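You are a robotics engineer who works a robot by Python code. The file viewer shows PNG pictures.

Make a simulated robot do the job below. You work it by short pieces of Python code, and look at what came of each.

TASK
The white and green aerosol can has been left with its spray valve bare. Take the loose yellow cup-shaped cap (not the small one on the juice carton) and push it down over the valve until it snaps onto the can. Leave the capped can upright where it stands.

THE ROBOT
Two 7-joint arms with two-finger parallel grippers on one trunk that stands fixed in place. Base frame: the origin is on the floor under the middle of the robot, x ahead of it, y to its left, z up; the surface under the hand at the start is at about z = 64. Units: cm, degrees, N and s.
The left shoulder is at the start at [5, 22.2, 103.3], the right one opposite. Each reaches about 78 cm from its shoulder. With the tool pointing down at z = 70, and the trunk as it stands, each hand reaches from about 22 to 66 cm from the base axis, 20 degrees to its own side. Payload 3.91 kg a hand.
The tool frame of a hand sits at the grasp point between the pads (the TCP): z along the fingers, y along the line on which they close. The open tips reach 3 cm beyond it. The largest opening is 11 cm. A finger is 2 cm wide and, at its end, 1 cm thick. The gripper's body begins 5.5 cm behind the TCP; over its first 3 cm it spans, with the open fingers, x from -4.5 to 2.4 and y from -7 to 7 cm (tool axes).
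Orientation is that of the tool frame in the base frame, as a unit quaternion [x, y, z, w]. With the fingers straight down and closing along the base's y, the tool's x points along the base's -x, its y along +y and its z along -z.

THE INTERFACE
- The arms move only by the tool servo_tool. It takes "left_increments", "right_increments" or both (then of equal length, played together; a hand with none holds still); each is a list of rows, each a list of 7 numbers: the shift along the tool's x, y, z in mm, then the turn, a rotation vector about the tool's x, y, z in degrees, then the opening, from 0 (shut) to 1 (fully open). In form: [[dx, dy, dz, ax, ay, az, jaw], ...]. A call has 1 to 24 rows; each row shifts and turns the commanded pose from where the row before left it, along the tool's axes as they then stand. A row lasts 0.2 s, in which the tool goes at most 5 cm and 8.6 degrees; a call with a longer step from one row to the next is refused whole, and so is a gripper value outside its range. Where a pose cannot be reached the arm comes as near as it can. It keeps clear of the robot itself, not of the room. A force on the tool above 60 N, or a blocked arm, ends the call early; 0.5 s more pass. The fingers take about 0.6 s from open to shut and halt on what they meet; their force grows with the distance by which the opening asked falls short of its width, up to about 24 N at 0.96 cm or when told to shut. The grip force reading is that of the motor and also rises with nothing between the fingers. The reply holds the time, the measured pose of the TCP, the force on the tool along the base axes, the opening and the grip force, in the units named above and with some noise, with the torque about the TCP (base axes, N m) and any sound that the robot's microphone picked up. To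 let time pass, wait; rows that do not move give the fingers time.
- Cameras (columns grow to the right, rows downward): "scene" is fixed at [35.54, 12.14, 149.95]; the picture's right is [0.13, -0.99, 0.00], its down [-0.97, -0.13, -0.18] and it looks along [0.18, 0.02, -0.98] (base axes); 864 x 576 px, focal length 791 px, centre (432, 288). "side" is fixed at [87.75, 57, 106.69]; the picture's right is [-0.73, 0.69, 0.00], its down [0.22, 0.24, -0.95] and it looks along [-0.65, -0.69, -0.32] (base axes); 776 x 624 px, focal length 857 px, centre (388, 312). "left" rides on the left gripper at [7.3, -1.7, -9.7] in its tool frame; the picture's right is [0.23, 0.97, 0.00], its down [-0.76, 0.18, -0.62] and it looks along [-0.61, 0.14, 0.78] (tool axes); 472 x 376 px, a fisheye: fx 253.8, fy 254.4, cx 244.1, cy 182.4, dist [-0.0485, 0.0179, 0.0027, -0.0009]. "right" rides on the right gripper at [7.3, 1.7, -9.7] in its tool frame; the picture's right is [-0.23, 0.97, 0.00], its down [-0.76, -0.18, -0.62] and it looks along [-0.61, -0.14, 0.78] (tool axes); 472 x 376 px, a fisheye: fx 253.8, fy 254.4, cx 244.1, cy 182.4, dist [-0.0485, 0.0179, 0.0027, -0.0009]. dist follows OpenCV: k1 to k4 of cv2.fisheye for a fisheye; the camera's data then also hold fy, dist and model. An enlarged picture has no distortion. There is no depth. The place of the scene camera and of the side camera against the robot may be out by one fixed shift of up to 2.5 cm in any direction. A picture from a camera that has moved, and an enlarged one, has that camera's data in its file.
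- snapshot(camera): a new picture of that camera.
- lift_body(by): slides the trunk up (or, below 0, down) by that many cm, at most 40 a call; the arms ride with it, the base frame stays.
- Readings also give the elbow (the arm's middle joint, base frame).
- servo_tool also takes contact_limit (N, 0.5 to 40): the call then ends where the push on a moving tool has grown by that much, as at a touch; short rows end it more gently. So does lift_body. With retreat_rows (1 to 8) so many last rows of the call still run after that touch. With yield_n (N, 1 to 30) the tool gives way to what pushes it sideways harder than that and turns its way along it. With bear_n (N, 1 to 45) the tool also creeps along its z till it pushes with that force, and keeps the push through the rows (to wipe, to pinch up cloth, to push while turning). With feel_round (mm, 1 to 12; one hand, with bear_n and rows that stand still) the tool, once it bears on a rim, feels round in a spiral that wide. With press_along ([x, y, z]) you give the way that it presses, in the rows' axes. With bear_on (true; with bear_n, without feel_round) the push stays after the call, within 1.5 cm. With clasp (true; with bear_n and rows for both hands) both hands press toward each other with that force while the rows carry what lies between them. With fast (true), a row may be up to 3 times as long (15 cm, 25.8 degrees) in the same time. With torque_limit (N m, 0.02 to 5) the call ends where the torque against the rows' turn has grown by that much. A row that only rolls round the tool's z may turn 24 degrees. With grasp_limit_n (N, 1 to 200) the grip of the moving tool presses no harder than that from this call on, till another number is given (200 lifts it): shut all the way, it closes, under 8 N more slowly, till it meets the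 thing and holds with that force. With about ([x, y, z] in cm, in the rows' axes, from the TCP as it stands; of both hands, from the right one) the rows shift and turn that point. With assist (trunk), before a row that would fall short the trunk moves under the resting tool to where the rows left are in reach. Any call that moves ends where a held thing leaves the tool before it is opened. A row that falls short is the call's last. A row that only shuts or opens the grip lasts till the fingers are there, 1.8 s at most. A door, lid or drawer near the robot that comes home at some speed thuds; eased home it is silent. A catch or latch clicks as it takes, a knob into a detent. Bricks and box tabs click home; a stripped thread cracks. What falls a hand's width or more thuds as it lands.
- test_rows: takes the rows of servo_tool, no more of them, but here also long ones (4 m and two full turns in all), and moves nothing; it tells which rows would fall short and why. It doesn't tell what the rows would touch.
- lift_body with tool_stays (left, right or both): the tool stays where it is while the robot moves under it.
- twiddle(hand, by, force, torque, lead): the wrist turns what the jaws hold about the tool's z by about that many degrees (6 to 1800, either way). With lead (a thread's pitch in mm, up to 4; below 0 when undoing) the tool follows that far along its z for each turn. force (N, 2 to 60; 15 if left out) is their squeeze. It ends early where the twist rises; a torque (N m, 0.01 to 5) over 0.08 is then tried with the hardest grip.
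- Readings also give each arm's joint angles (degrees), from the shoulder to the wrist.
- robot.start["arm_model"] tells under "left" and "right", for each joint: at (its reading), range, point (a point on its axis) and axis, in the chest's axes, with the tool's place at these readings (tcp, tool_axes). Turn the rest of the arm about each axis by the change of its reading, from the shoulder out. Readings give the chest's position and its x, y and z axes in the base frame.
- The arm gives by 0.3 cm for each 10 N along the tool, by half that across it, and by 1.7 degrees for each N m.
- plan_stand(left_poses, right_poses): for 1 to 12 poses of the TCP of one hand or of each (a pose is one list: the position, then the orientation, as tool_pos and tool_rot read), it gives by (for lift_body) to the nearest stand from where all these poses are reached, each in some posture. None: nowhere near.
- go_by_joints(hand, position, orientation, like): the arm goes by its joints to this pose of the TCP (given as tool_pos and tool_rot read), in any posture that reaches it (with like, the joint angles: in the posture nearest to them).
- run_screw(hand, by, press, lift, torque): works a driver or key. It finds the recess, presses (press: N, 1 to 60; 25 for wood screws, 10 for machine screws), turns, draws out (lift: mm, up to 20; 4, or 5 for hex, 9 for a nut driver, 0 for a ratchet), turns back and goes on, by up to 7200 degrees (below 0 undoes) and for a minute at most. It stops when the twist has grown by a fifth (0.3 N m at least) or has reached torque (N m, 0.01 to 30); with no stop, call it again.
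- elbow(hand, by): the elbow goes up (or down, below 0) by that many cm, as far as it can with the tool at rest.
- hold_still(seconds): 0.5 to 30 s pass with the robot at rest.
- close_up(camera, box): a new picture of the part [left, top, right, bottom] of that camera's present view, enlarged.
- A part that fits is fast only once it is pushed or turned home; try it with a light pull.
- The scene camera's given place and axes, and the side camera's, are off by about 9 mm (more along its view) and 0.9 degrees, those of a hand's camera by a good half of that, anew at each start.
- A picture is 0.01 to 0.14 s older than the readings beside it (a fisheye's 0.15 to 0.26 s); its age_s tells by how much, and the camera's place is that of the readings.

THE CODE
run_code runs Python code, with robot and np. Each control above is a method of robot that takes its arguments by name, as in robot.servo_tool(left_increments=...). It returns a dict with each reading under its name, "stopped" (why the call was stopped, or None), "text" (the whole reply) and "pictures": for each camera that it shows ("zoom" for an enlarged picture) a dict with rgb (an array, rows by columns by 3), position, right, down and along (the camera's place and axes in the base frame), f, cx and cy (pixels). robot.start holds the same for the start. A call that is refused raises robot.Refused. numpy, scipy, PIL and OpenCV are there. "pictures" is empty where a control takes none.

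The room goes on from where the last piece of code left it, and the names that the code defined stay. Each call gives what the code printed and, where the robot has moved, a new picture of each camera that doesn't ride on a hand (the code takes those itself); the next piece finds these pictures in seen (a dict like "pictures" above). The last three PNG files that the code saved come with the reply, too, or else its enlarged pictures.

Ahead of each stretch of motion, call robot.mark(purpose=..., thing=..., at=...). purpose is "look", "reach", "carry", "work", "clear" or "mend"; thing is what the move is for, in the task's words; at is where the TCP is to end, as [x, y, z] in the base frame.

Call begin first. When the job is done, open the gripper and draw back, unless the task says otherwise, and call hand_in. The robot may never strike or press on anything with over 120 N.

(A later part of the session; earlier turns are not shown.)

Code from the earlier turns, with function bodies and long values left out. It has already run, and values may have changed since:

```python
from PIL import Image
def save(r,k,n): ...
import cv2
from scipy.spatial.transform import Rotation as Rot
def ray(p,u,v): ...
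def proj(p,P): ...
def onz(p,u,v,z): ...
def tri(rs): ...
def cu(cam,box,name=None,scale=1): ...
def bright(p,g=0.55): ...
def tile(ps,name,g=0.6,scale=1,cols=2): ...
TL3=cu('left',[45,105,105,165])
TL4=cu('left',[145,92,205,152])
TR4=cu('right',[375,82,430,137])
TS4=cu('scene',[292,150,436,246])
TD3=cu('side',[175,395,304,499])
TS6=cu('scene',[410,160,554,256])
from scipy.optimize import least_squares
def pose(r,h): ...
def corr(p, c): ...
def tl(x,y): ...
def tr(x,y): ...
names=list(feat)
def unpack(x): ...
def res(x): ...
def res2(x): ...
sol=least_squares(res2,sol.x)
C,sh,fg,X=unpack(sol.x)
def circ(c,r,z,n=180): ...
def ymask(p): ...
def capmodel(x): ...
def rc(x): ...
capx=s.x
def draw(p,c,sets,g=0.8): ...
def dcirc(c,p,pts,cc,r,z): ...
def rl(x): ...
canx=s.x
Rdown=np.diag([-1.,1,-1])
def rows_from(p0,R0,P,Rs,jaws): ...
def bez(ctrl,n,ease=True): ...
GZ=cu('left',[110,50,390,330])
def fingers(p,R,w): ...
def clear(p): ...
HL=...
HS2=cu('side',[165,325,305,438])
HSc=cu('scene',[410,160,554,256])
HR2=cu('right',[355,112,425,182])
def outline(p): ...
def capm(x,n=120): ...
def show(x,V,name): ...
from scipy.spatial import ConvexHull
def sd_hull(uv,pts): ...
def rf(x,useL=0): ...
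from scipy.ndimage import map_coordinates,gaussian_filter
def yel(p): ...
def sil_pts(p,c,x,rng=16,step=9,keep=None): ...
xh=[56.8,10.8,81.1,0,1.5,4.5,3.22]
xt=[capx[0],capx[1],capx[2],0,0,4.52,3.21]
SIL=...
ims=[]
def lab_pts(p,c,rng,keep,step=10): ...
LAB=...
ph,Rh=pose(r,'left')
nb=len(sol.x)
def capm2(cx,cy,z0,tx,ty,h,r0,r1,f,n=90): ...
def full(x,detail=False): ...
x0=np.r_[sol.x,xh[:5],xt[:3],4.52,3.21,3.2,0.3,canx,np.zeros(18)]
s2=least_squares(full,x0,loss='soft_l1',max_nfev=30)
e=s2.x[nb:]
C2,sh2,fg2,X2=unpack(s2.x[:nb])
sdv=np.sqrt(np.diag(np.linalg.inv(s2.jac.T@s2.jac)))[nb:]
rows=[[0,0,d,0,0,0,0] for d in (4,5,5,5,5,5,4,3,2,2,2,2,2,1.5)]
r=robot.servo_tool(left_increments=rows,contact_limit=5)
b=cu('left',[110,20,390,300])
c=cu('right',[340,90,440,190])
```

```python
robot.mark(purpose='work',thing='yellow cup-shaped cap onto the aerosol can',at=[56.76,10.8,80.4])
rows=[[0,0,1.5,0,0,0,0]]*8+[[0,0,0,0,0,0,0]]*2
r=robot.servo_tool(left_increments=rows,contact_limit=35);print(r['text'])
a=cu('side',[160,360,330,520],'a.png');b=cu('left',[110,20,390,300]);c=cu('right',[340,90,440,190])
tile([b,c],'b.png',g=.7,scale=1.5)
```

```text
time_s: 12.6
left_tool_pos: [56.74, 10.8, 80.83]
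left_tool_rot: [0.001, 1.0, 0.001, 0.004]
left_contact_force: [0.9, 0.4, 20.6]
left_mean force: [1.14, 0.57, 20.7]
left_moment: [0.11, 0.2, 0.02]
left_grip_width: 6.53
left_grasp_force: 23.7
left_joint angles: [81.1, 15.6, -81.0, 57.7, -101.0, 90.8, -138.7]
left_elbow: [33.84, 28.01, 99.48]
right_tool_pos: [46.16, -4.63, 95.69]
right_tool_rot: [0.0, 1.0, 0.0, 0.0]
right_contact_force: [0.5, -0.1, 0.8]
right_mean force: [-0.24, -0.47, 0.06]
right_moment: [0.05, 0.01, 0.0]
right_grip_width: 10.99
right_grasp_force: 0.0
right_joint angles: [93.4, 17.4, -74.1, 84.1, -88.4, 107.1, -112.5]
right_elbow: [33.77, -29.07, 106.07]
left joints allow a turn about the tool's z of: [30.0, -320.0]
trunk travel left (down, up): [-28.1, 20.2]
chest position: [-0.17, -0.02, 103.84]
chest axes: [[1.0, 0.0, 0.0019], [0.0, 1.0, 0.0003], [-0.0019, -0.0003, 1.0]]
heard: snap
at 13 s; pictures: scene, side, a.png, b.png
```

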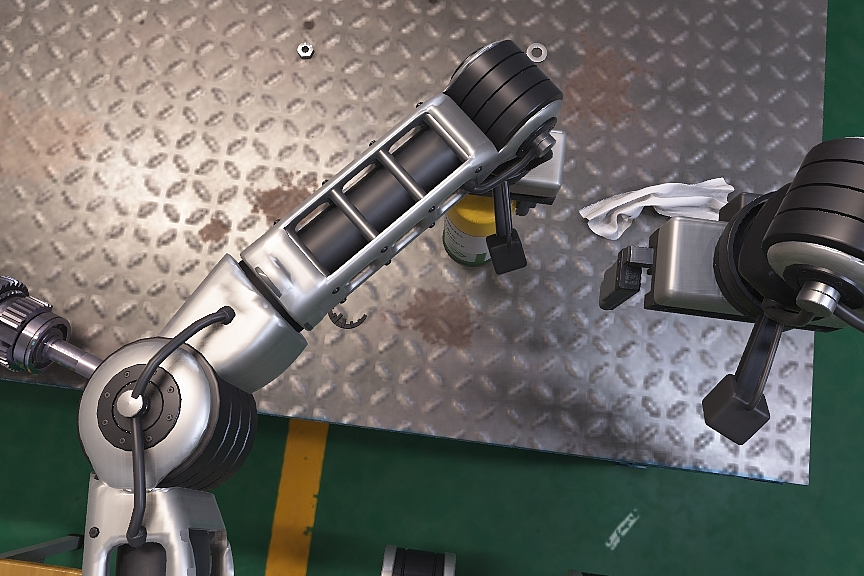

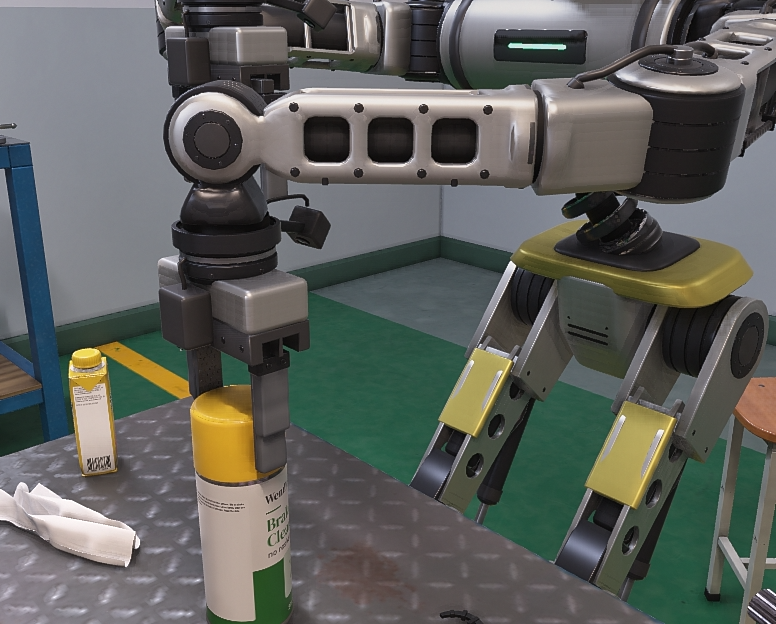

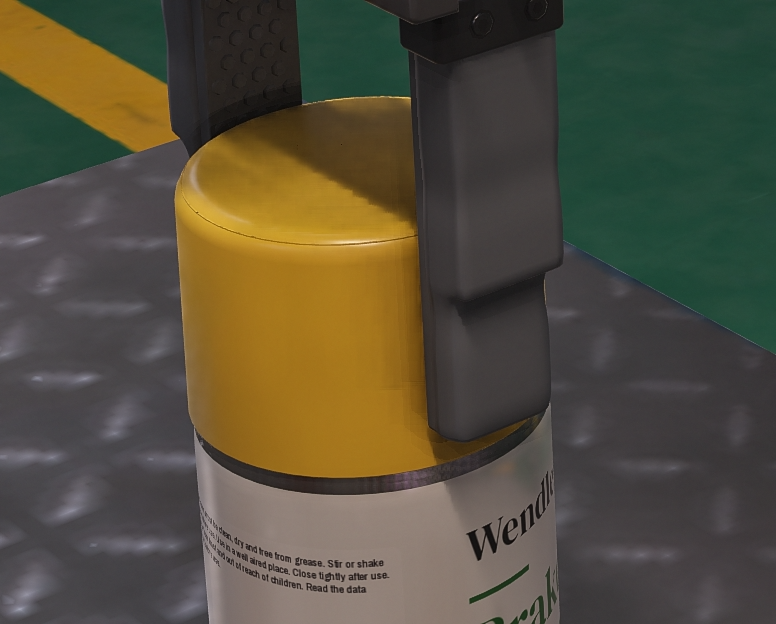

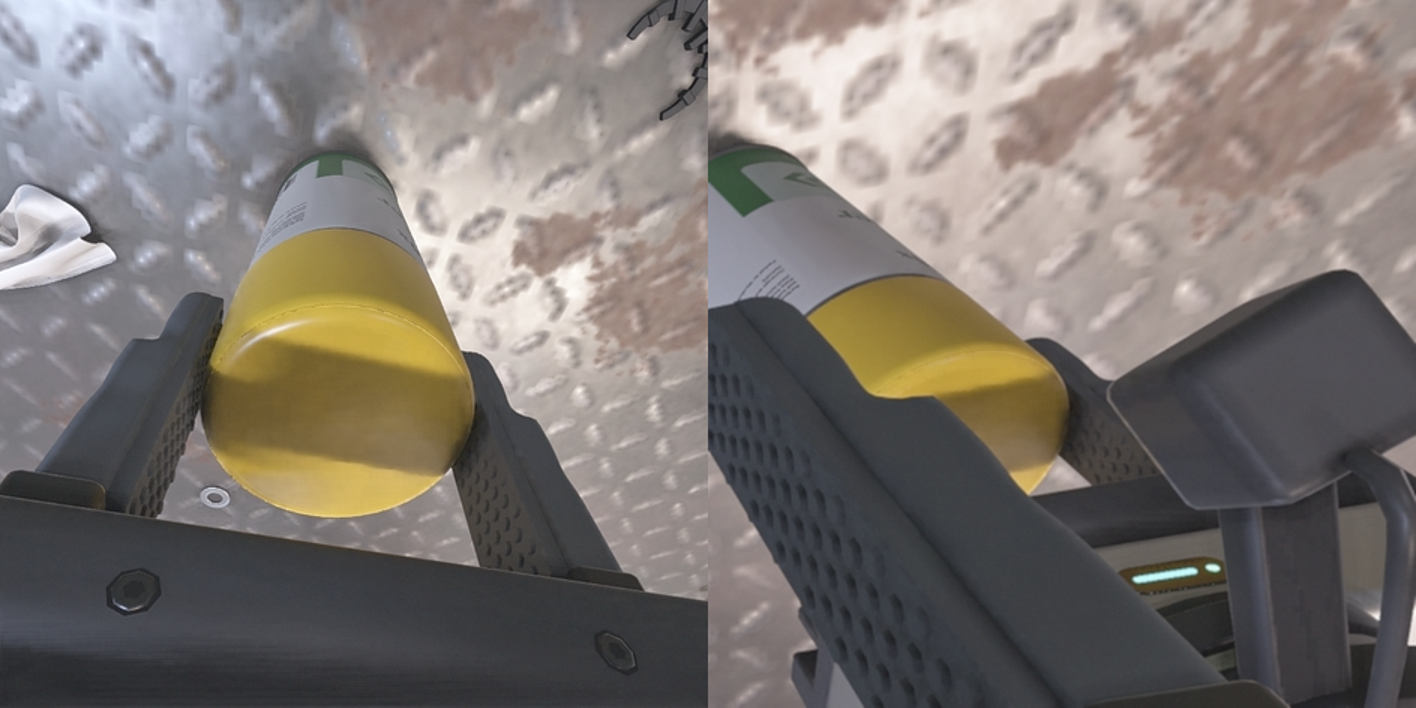

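```python
robot.mark(purpose='work',thing='yellow cup-shaped cap on the aerosol can',at=[56.75,10.8,80.9])
rows=[[0,0,-d,0,0,0,0] for d in (4,4,3,2)]+[[0,0,0,0,0,0,0]]*4
r=robot.servo_tool(left_increments=rows);print(r['text'])
a=cu('side',[160,360,330,520],'a.png');b=cu('side',[150,470,330,624],'b.png')
```

```text
time_s: 14.3
left_tool_pos: [56.75, 10.79, 80.83]
left_tool_rot: [0.0, 1.0, 0.002, 0.002]
left_contact_force: [0.5, 0.2, -1.1]
left_mean force: [0.59, -0.23, -0.11]
left_moment: [-0.03, -0.05, 0.03]
left_grip_width: 6.53
left_grasp_force: 24.0
left_joint angles: [81.3, 15.8, -81.1, 58.4, -100.8, 91.0, -138.3]
left_elbow: [33.72, 28.55, 99.48]
right_tool_pos: [46.2, -4.68, 95.78]
right_tool_rot: [0.0, 1.0, 0.0, -0.001]
right_contact_force: [0.0, -0.3, -0.5]
right_mean force: [0.07, -0.06, -0.11]
right_moment: [-0.01, 0.01, 0.01]
right_grip_width: 10.99
right_grasp_force: 0.0
right_joint angles: [93.5, 17.3, -74.1, 84.1, -88.4, 107.2, -112.5]
right_elbow: [33.77, -29.07, 106.07]
left joints allow a turn about the tool's z of: [30.0, -330.0]
trunk travel left (down, up): [-28.1, 20.2]
chest position: [-0.13, 0.11, 103.89]
chest axes: [[1.0, 0.0, 0.0], [0.0, 1.0, 0.0], [0.0, 0.0, 1.0]]
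at 14 s; pictures: scene, side, a.png, b.png
```

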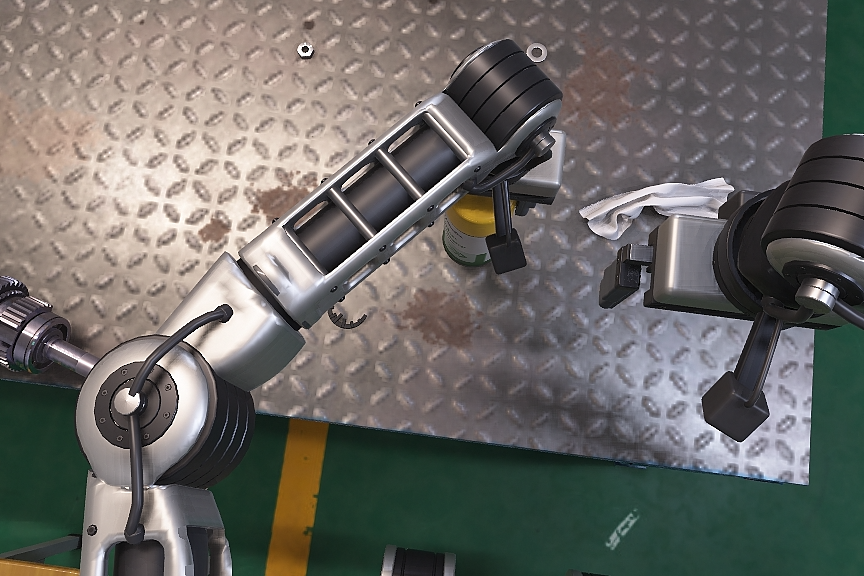

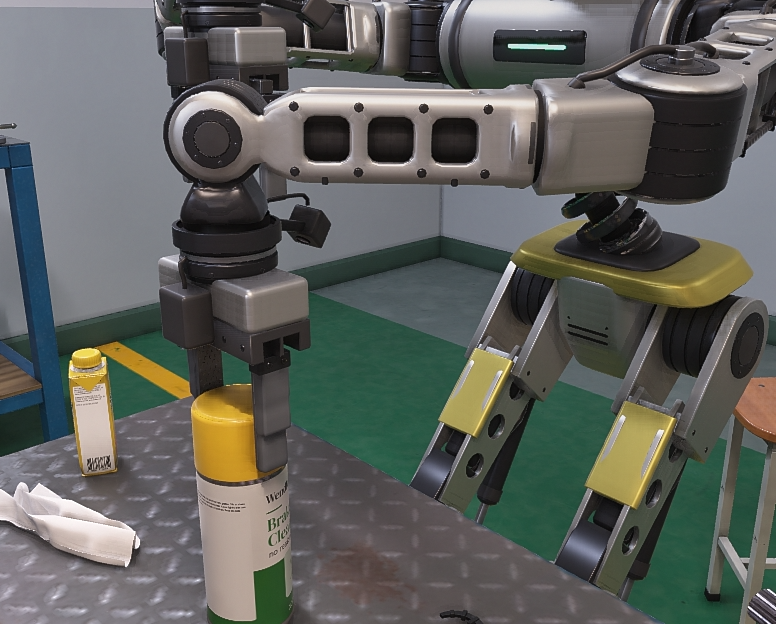

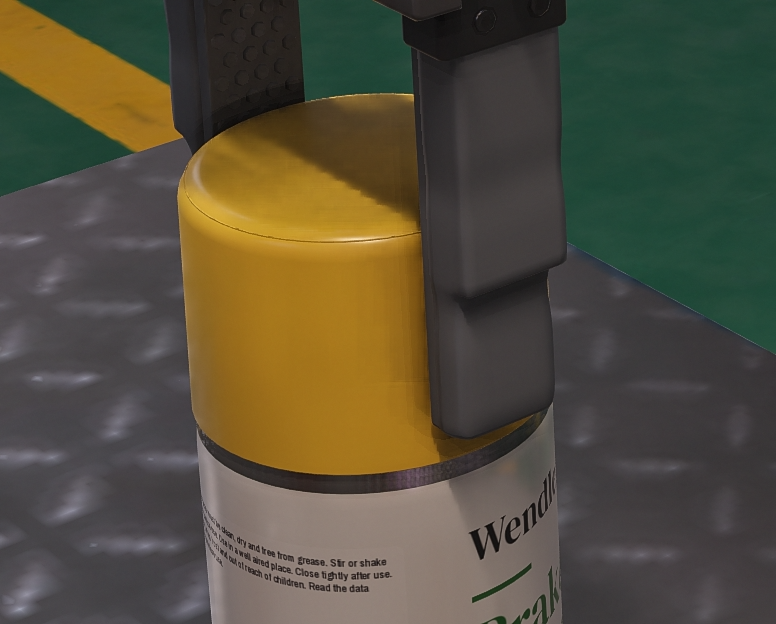

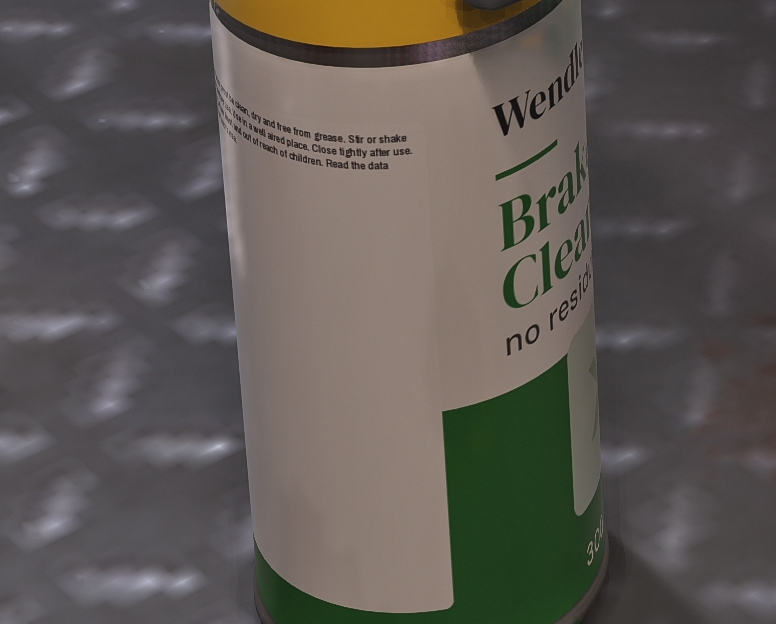

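```python
rows=[[0,0,-1.2,0,0,0,0]]*2+[[0,0,0,0,0,0,0]]*4
r=robot.servo_tool(left_increments=rows);print(r['text'])
a2=cu('side',[160,360,330,520],'a.png');b2=cu('side',[150,470,330,624],'b.png')
```

```text
time_s: 15.6
left_tool_pos: [56.64, 10.81, 80.98]
left_tool_rot: [0.0, 1.0, 0.002, 0.001]
left_contact_force: [0.6, 0.0, -3.0]
left_mean force: [0.15, -0.02, -3.17]
left_moment: [0.01, 0.02, 0.0]
left_grip_width: 6.53
left_grasp_force: 24.0
left_joint angles: [81.4, 15.8, -81.1, 58.2, -100.7, 91.2, -138.4]
left_elbow: [33.97, 28.54, 99.73]
right_tool_pos: [46.22, -4.69, 95.76]
right_tool_rot: [0.0, 1.0, 0.0, -0.001]
right_contact_force: [-0.2, 0.3, -0.7]
right_mean force: [-0.06, 0.18, 0.28]
right_moment: [0.0, 0.01, 0.01]
right_grip_width: 10.99
right_grasp_force: 0.0
right_joint angles: [93.5, 17.4, -74.1, 84.1, -88.4, 107.2, -112.5]
right_elbow: [33.77, -29.07, 106.07]
left joints allow a turn about the tool's z of: [30.0, -330.0]
trunk travel left (down, up): [-28.1, 20.2]
chest position: [-0.11, 0.11, 103.89]
chest axes: [[1.0, 0.0, -0.0003], [0.0, 1.0, -0.0001], [0.0003, 0.0001, 1.0]]
at 16 s; pictures: scene, side, a.png, b.png
```

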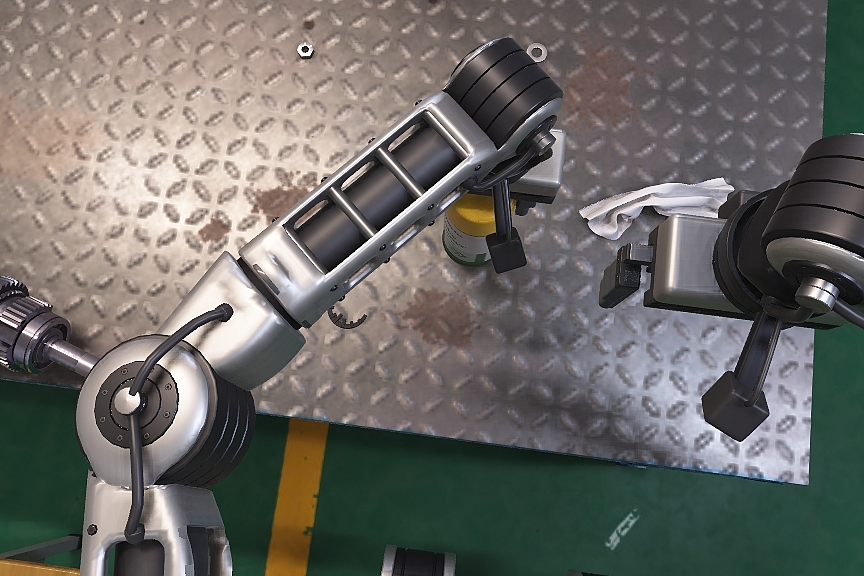

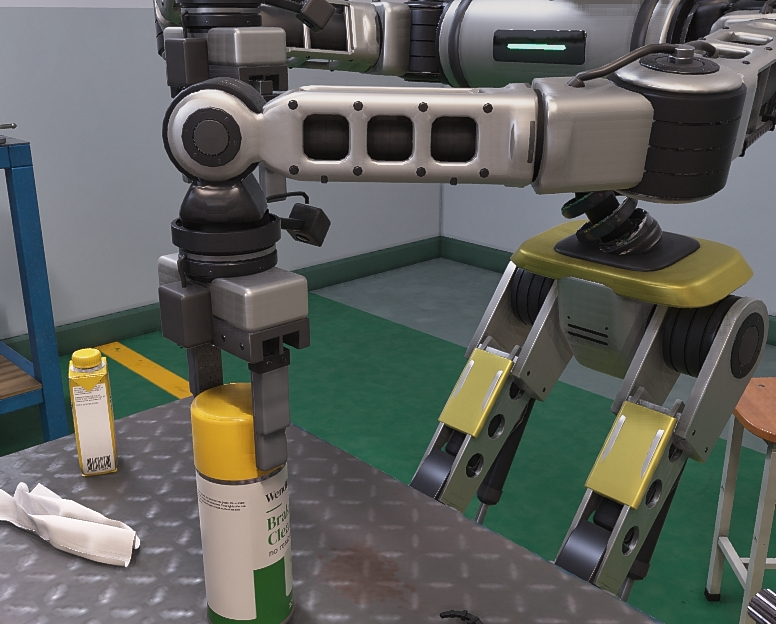

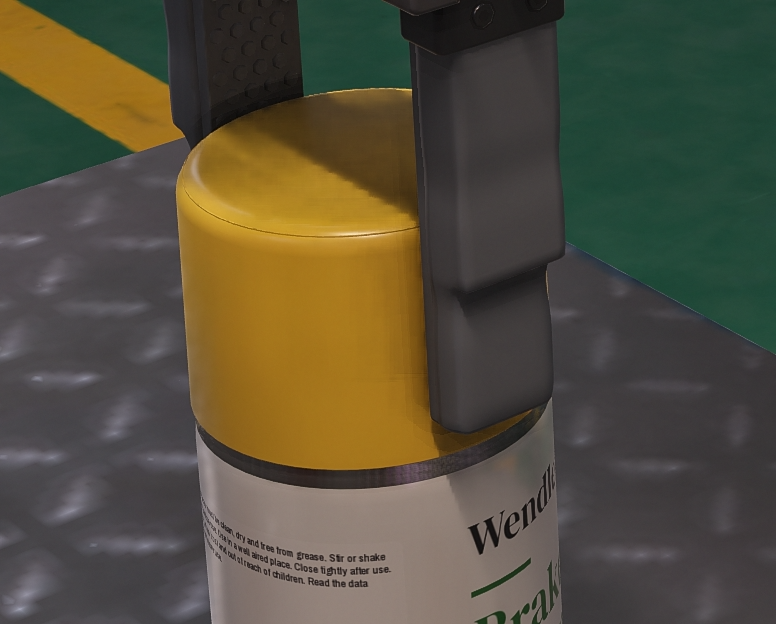

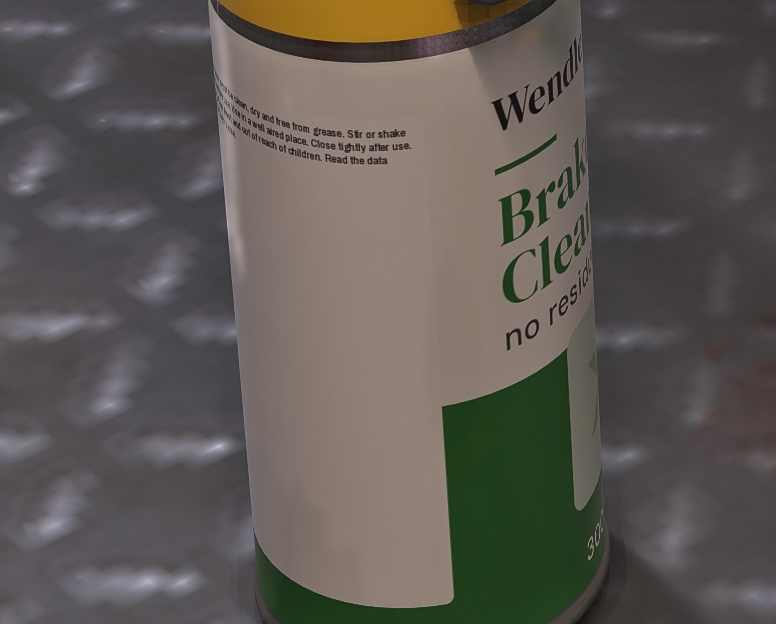

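```python
p0=np.array([56.75,10.8,80.75]);End=np.array([53.0,17.0,93.5])
P=bez([p0,[56.75,10.8,90],[56,12,92],End],9)
up=rows_from(p0,Rdown,P,[Rdown]*9,[0.9]*9)
rows=[[0,0,3.0,0,0,0,0],[0,0,0,0,0,0,0],[0,0,0,0,0,0,0.9]]+up
print(P)
t=robot.test_rows(left_increments=rows);print(t['text'])
if 'every row' in t['text']:
    robot.mark(purpose='clear',thing='capped aerosol can',at=End.tolist())
    r=robot.servo_tool(left_increments=rows[:3]);print(r['left_grip_width'],r['stopped'])
    if r['left_grip_width']>9:
        r=robot.servo_tool(left_increments=up)
    print(r['text'])
    a3=cu('side',[160,360,330,520],'a.png');b3=cu('scene',[400,150,580,280],'b.png');c3=cu('right',[320,80,430,190],'c.png')
```

```text
[[56.75 10.8  81.31]
 [56.73 10.82 82.83]
 [56.67 10.93 85.01]
 [56.48 11.24 87.58]
 [55.97 12.07 90.12]
 [55.04 13.61 91.95]
 [54.02 15.3  92.9 ]
 [53.28 16.53 93.35]
 [53.   17.   93.5 ]]
every row is in reach
9.93 None
time_s: 18.6
left_tool_pos: [52.98, 16.98, 93.63]
left_tool_rot: [0.0, 1.0, 0.001, 0.002]
left_contact_force: [0.1, 0.0, -0.3]
left_moment: [0.02, -0.02, 0.0]
left_grip_width: 9.93
left_grasp_force: 0.0
left_joint angles: [94.7, 29.7, -79.6, 74.1, -89.8, 103.3, -135.3]
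left_elbow: [31.86, 35.11, 106.15]
right_tool_pos: [46.2, -4.68, 95.79]
right_tool_rot: [0.0, 1.0, 0.0, -0.001]
right_contact_force: [0.0, -0.6, 0.1]
right_moment: [-0.01, -0.03, 0.03]
right_grip_width: 10.99
right_grasp_force: 0.0
right_joint angles: [94.0, 17.2, -73.8, 83.7, -88.0, 107.6, -112.6]
right_elbow: [33.87, -29.44, 105.91]
left joints allow a turn about the tool's z of: [30.0, -310.0]
trunk travel left (down, up): [-28.1, 20.2]
chest position: [-0.04, -0.1, 103.32]
chest axes: [[1.0, 0.0, 0.0], [0.0, 1.0, 0.0], [0.0, 0.0, 1.0]]
at 19 s; pictures: scene, side, a.png, b.png, c.png
```

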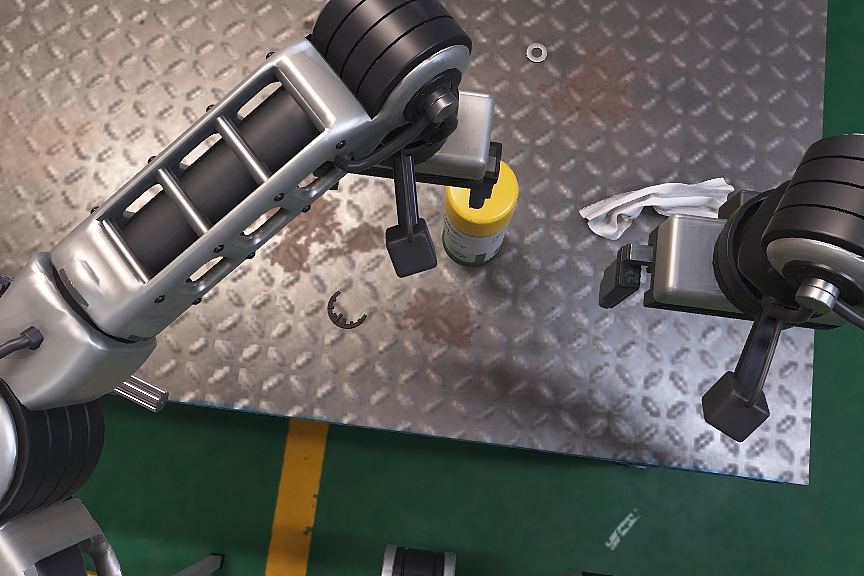

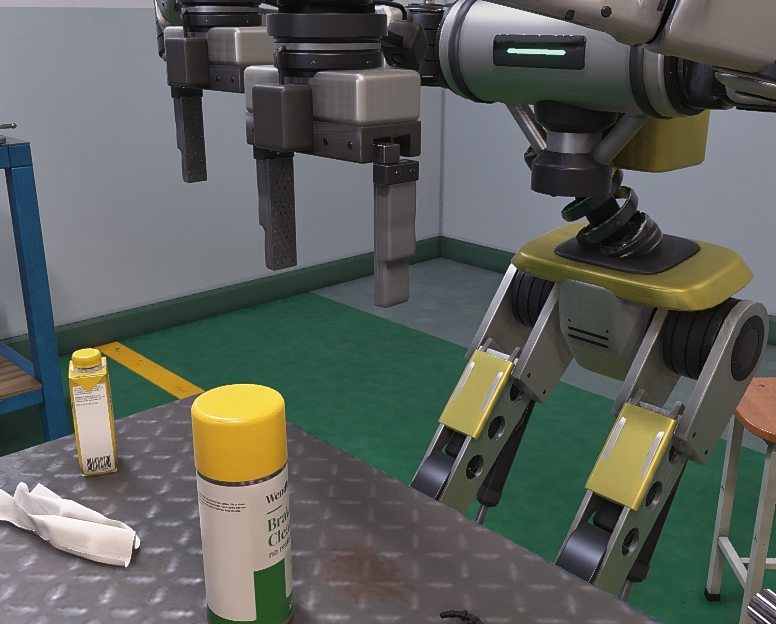

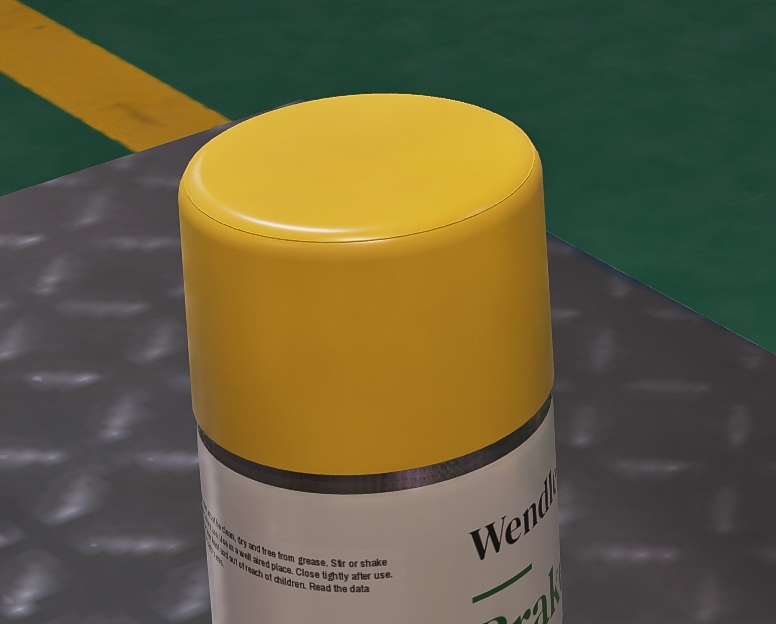

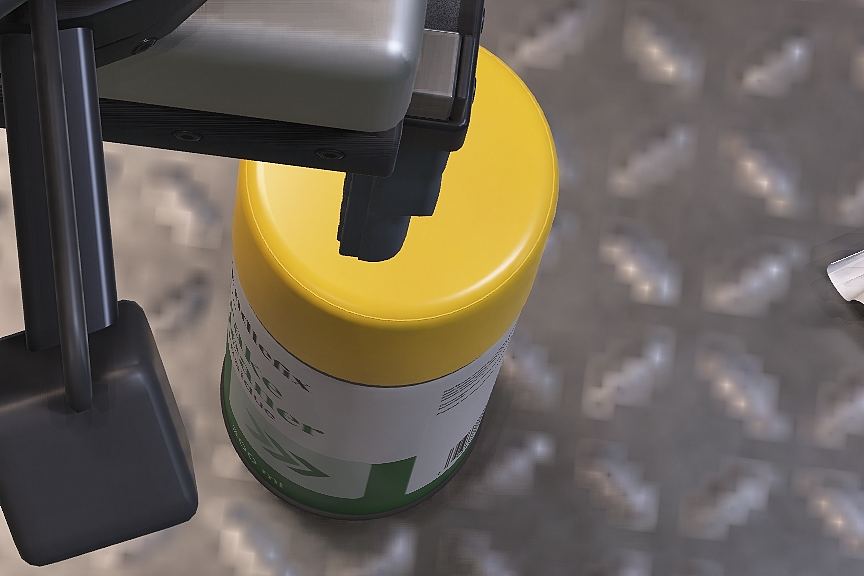

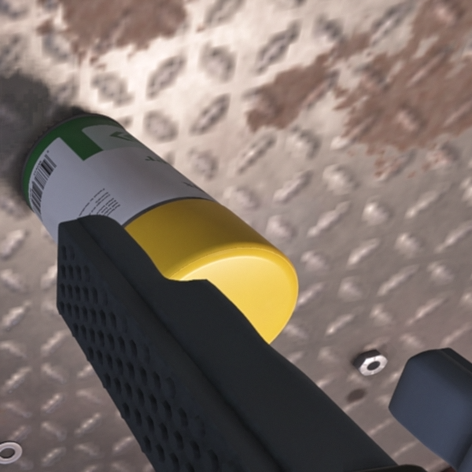

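Request:
hand_in()

```text
Handed in.
```

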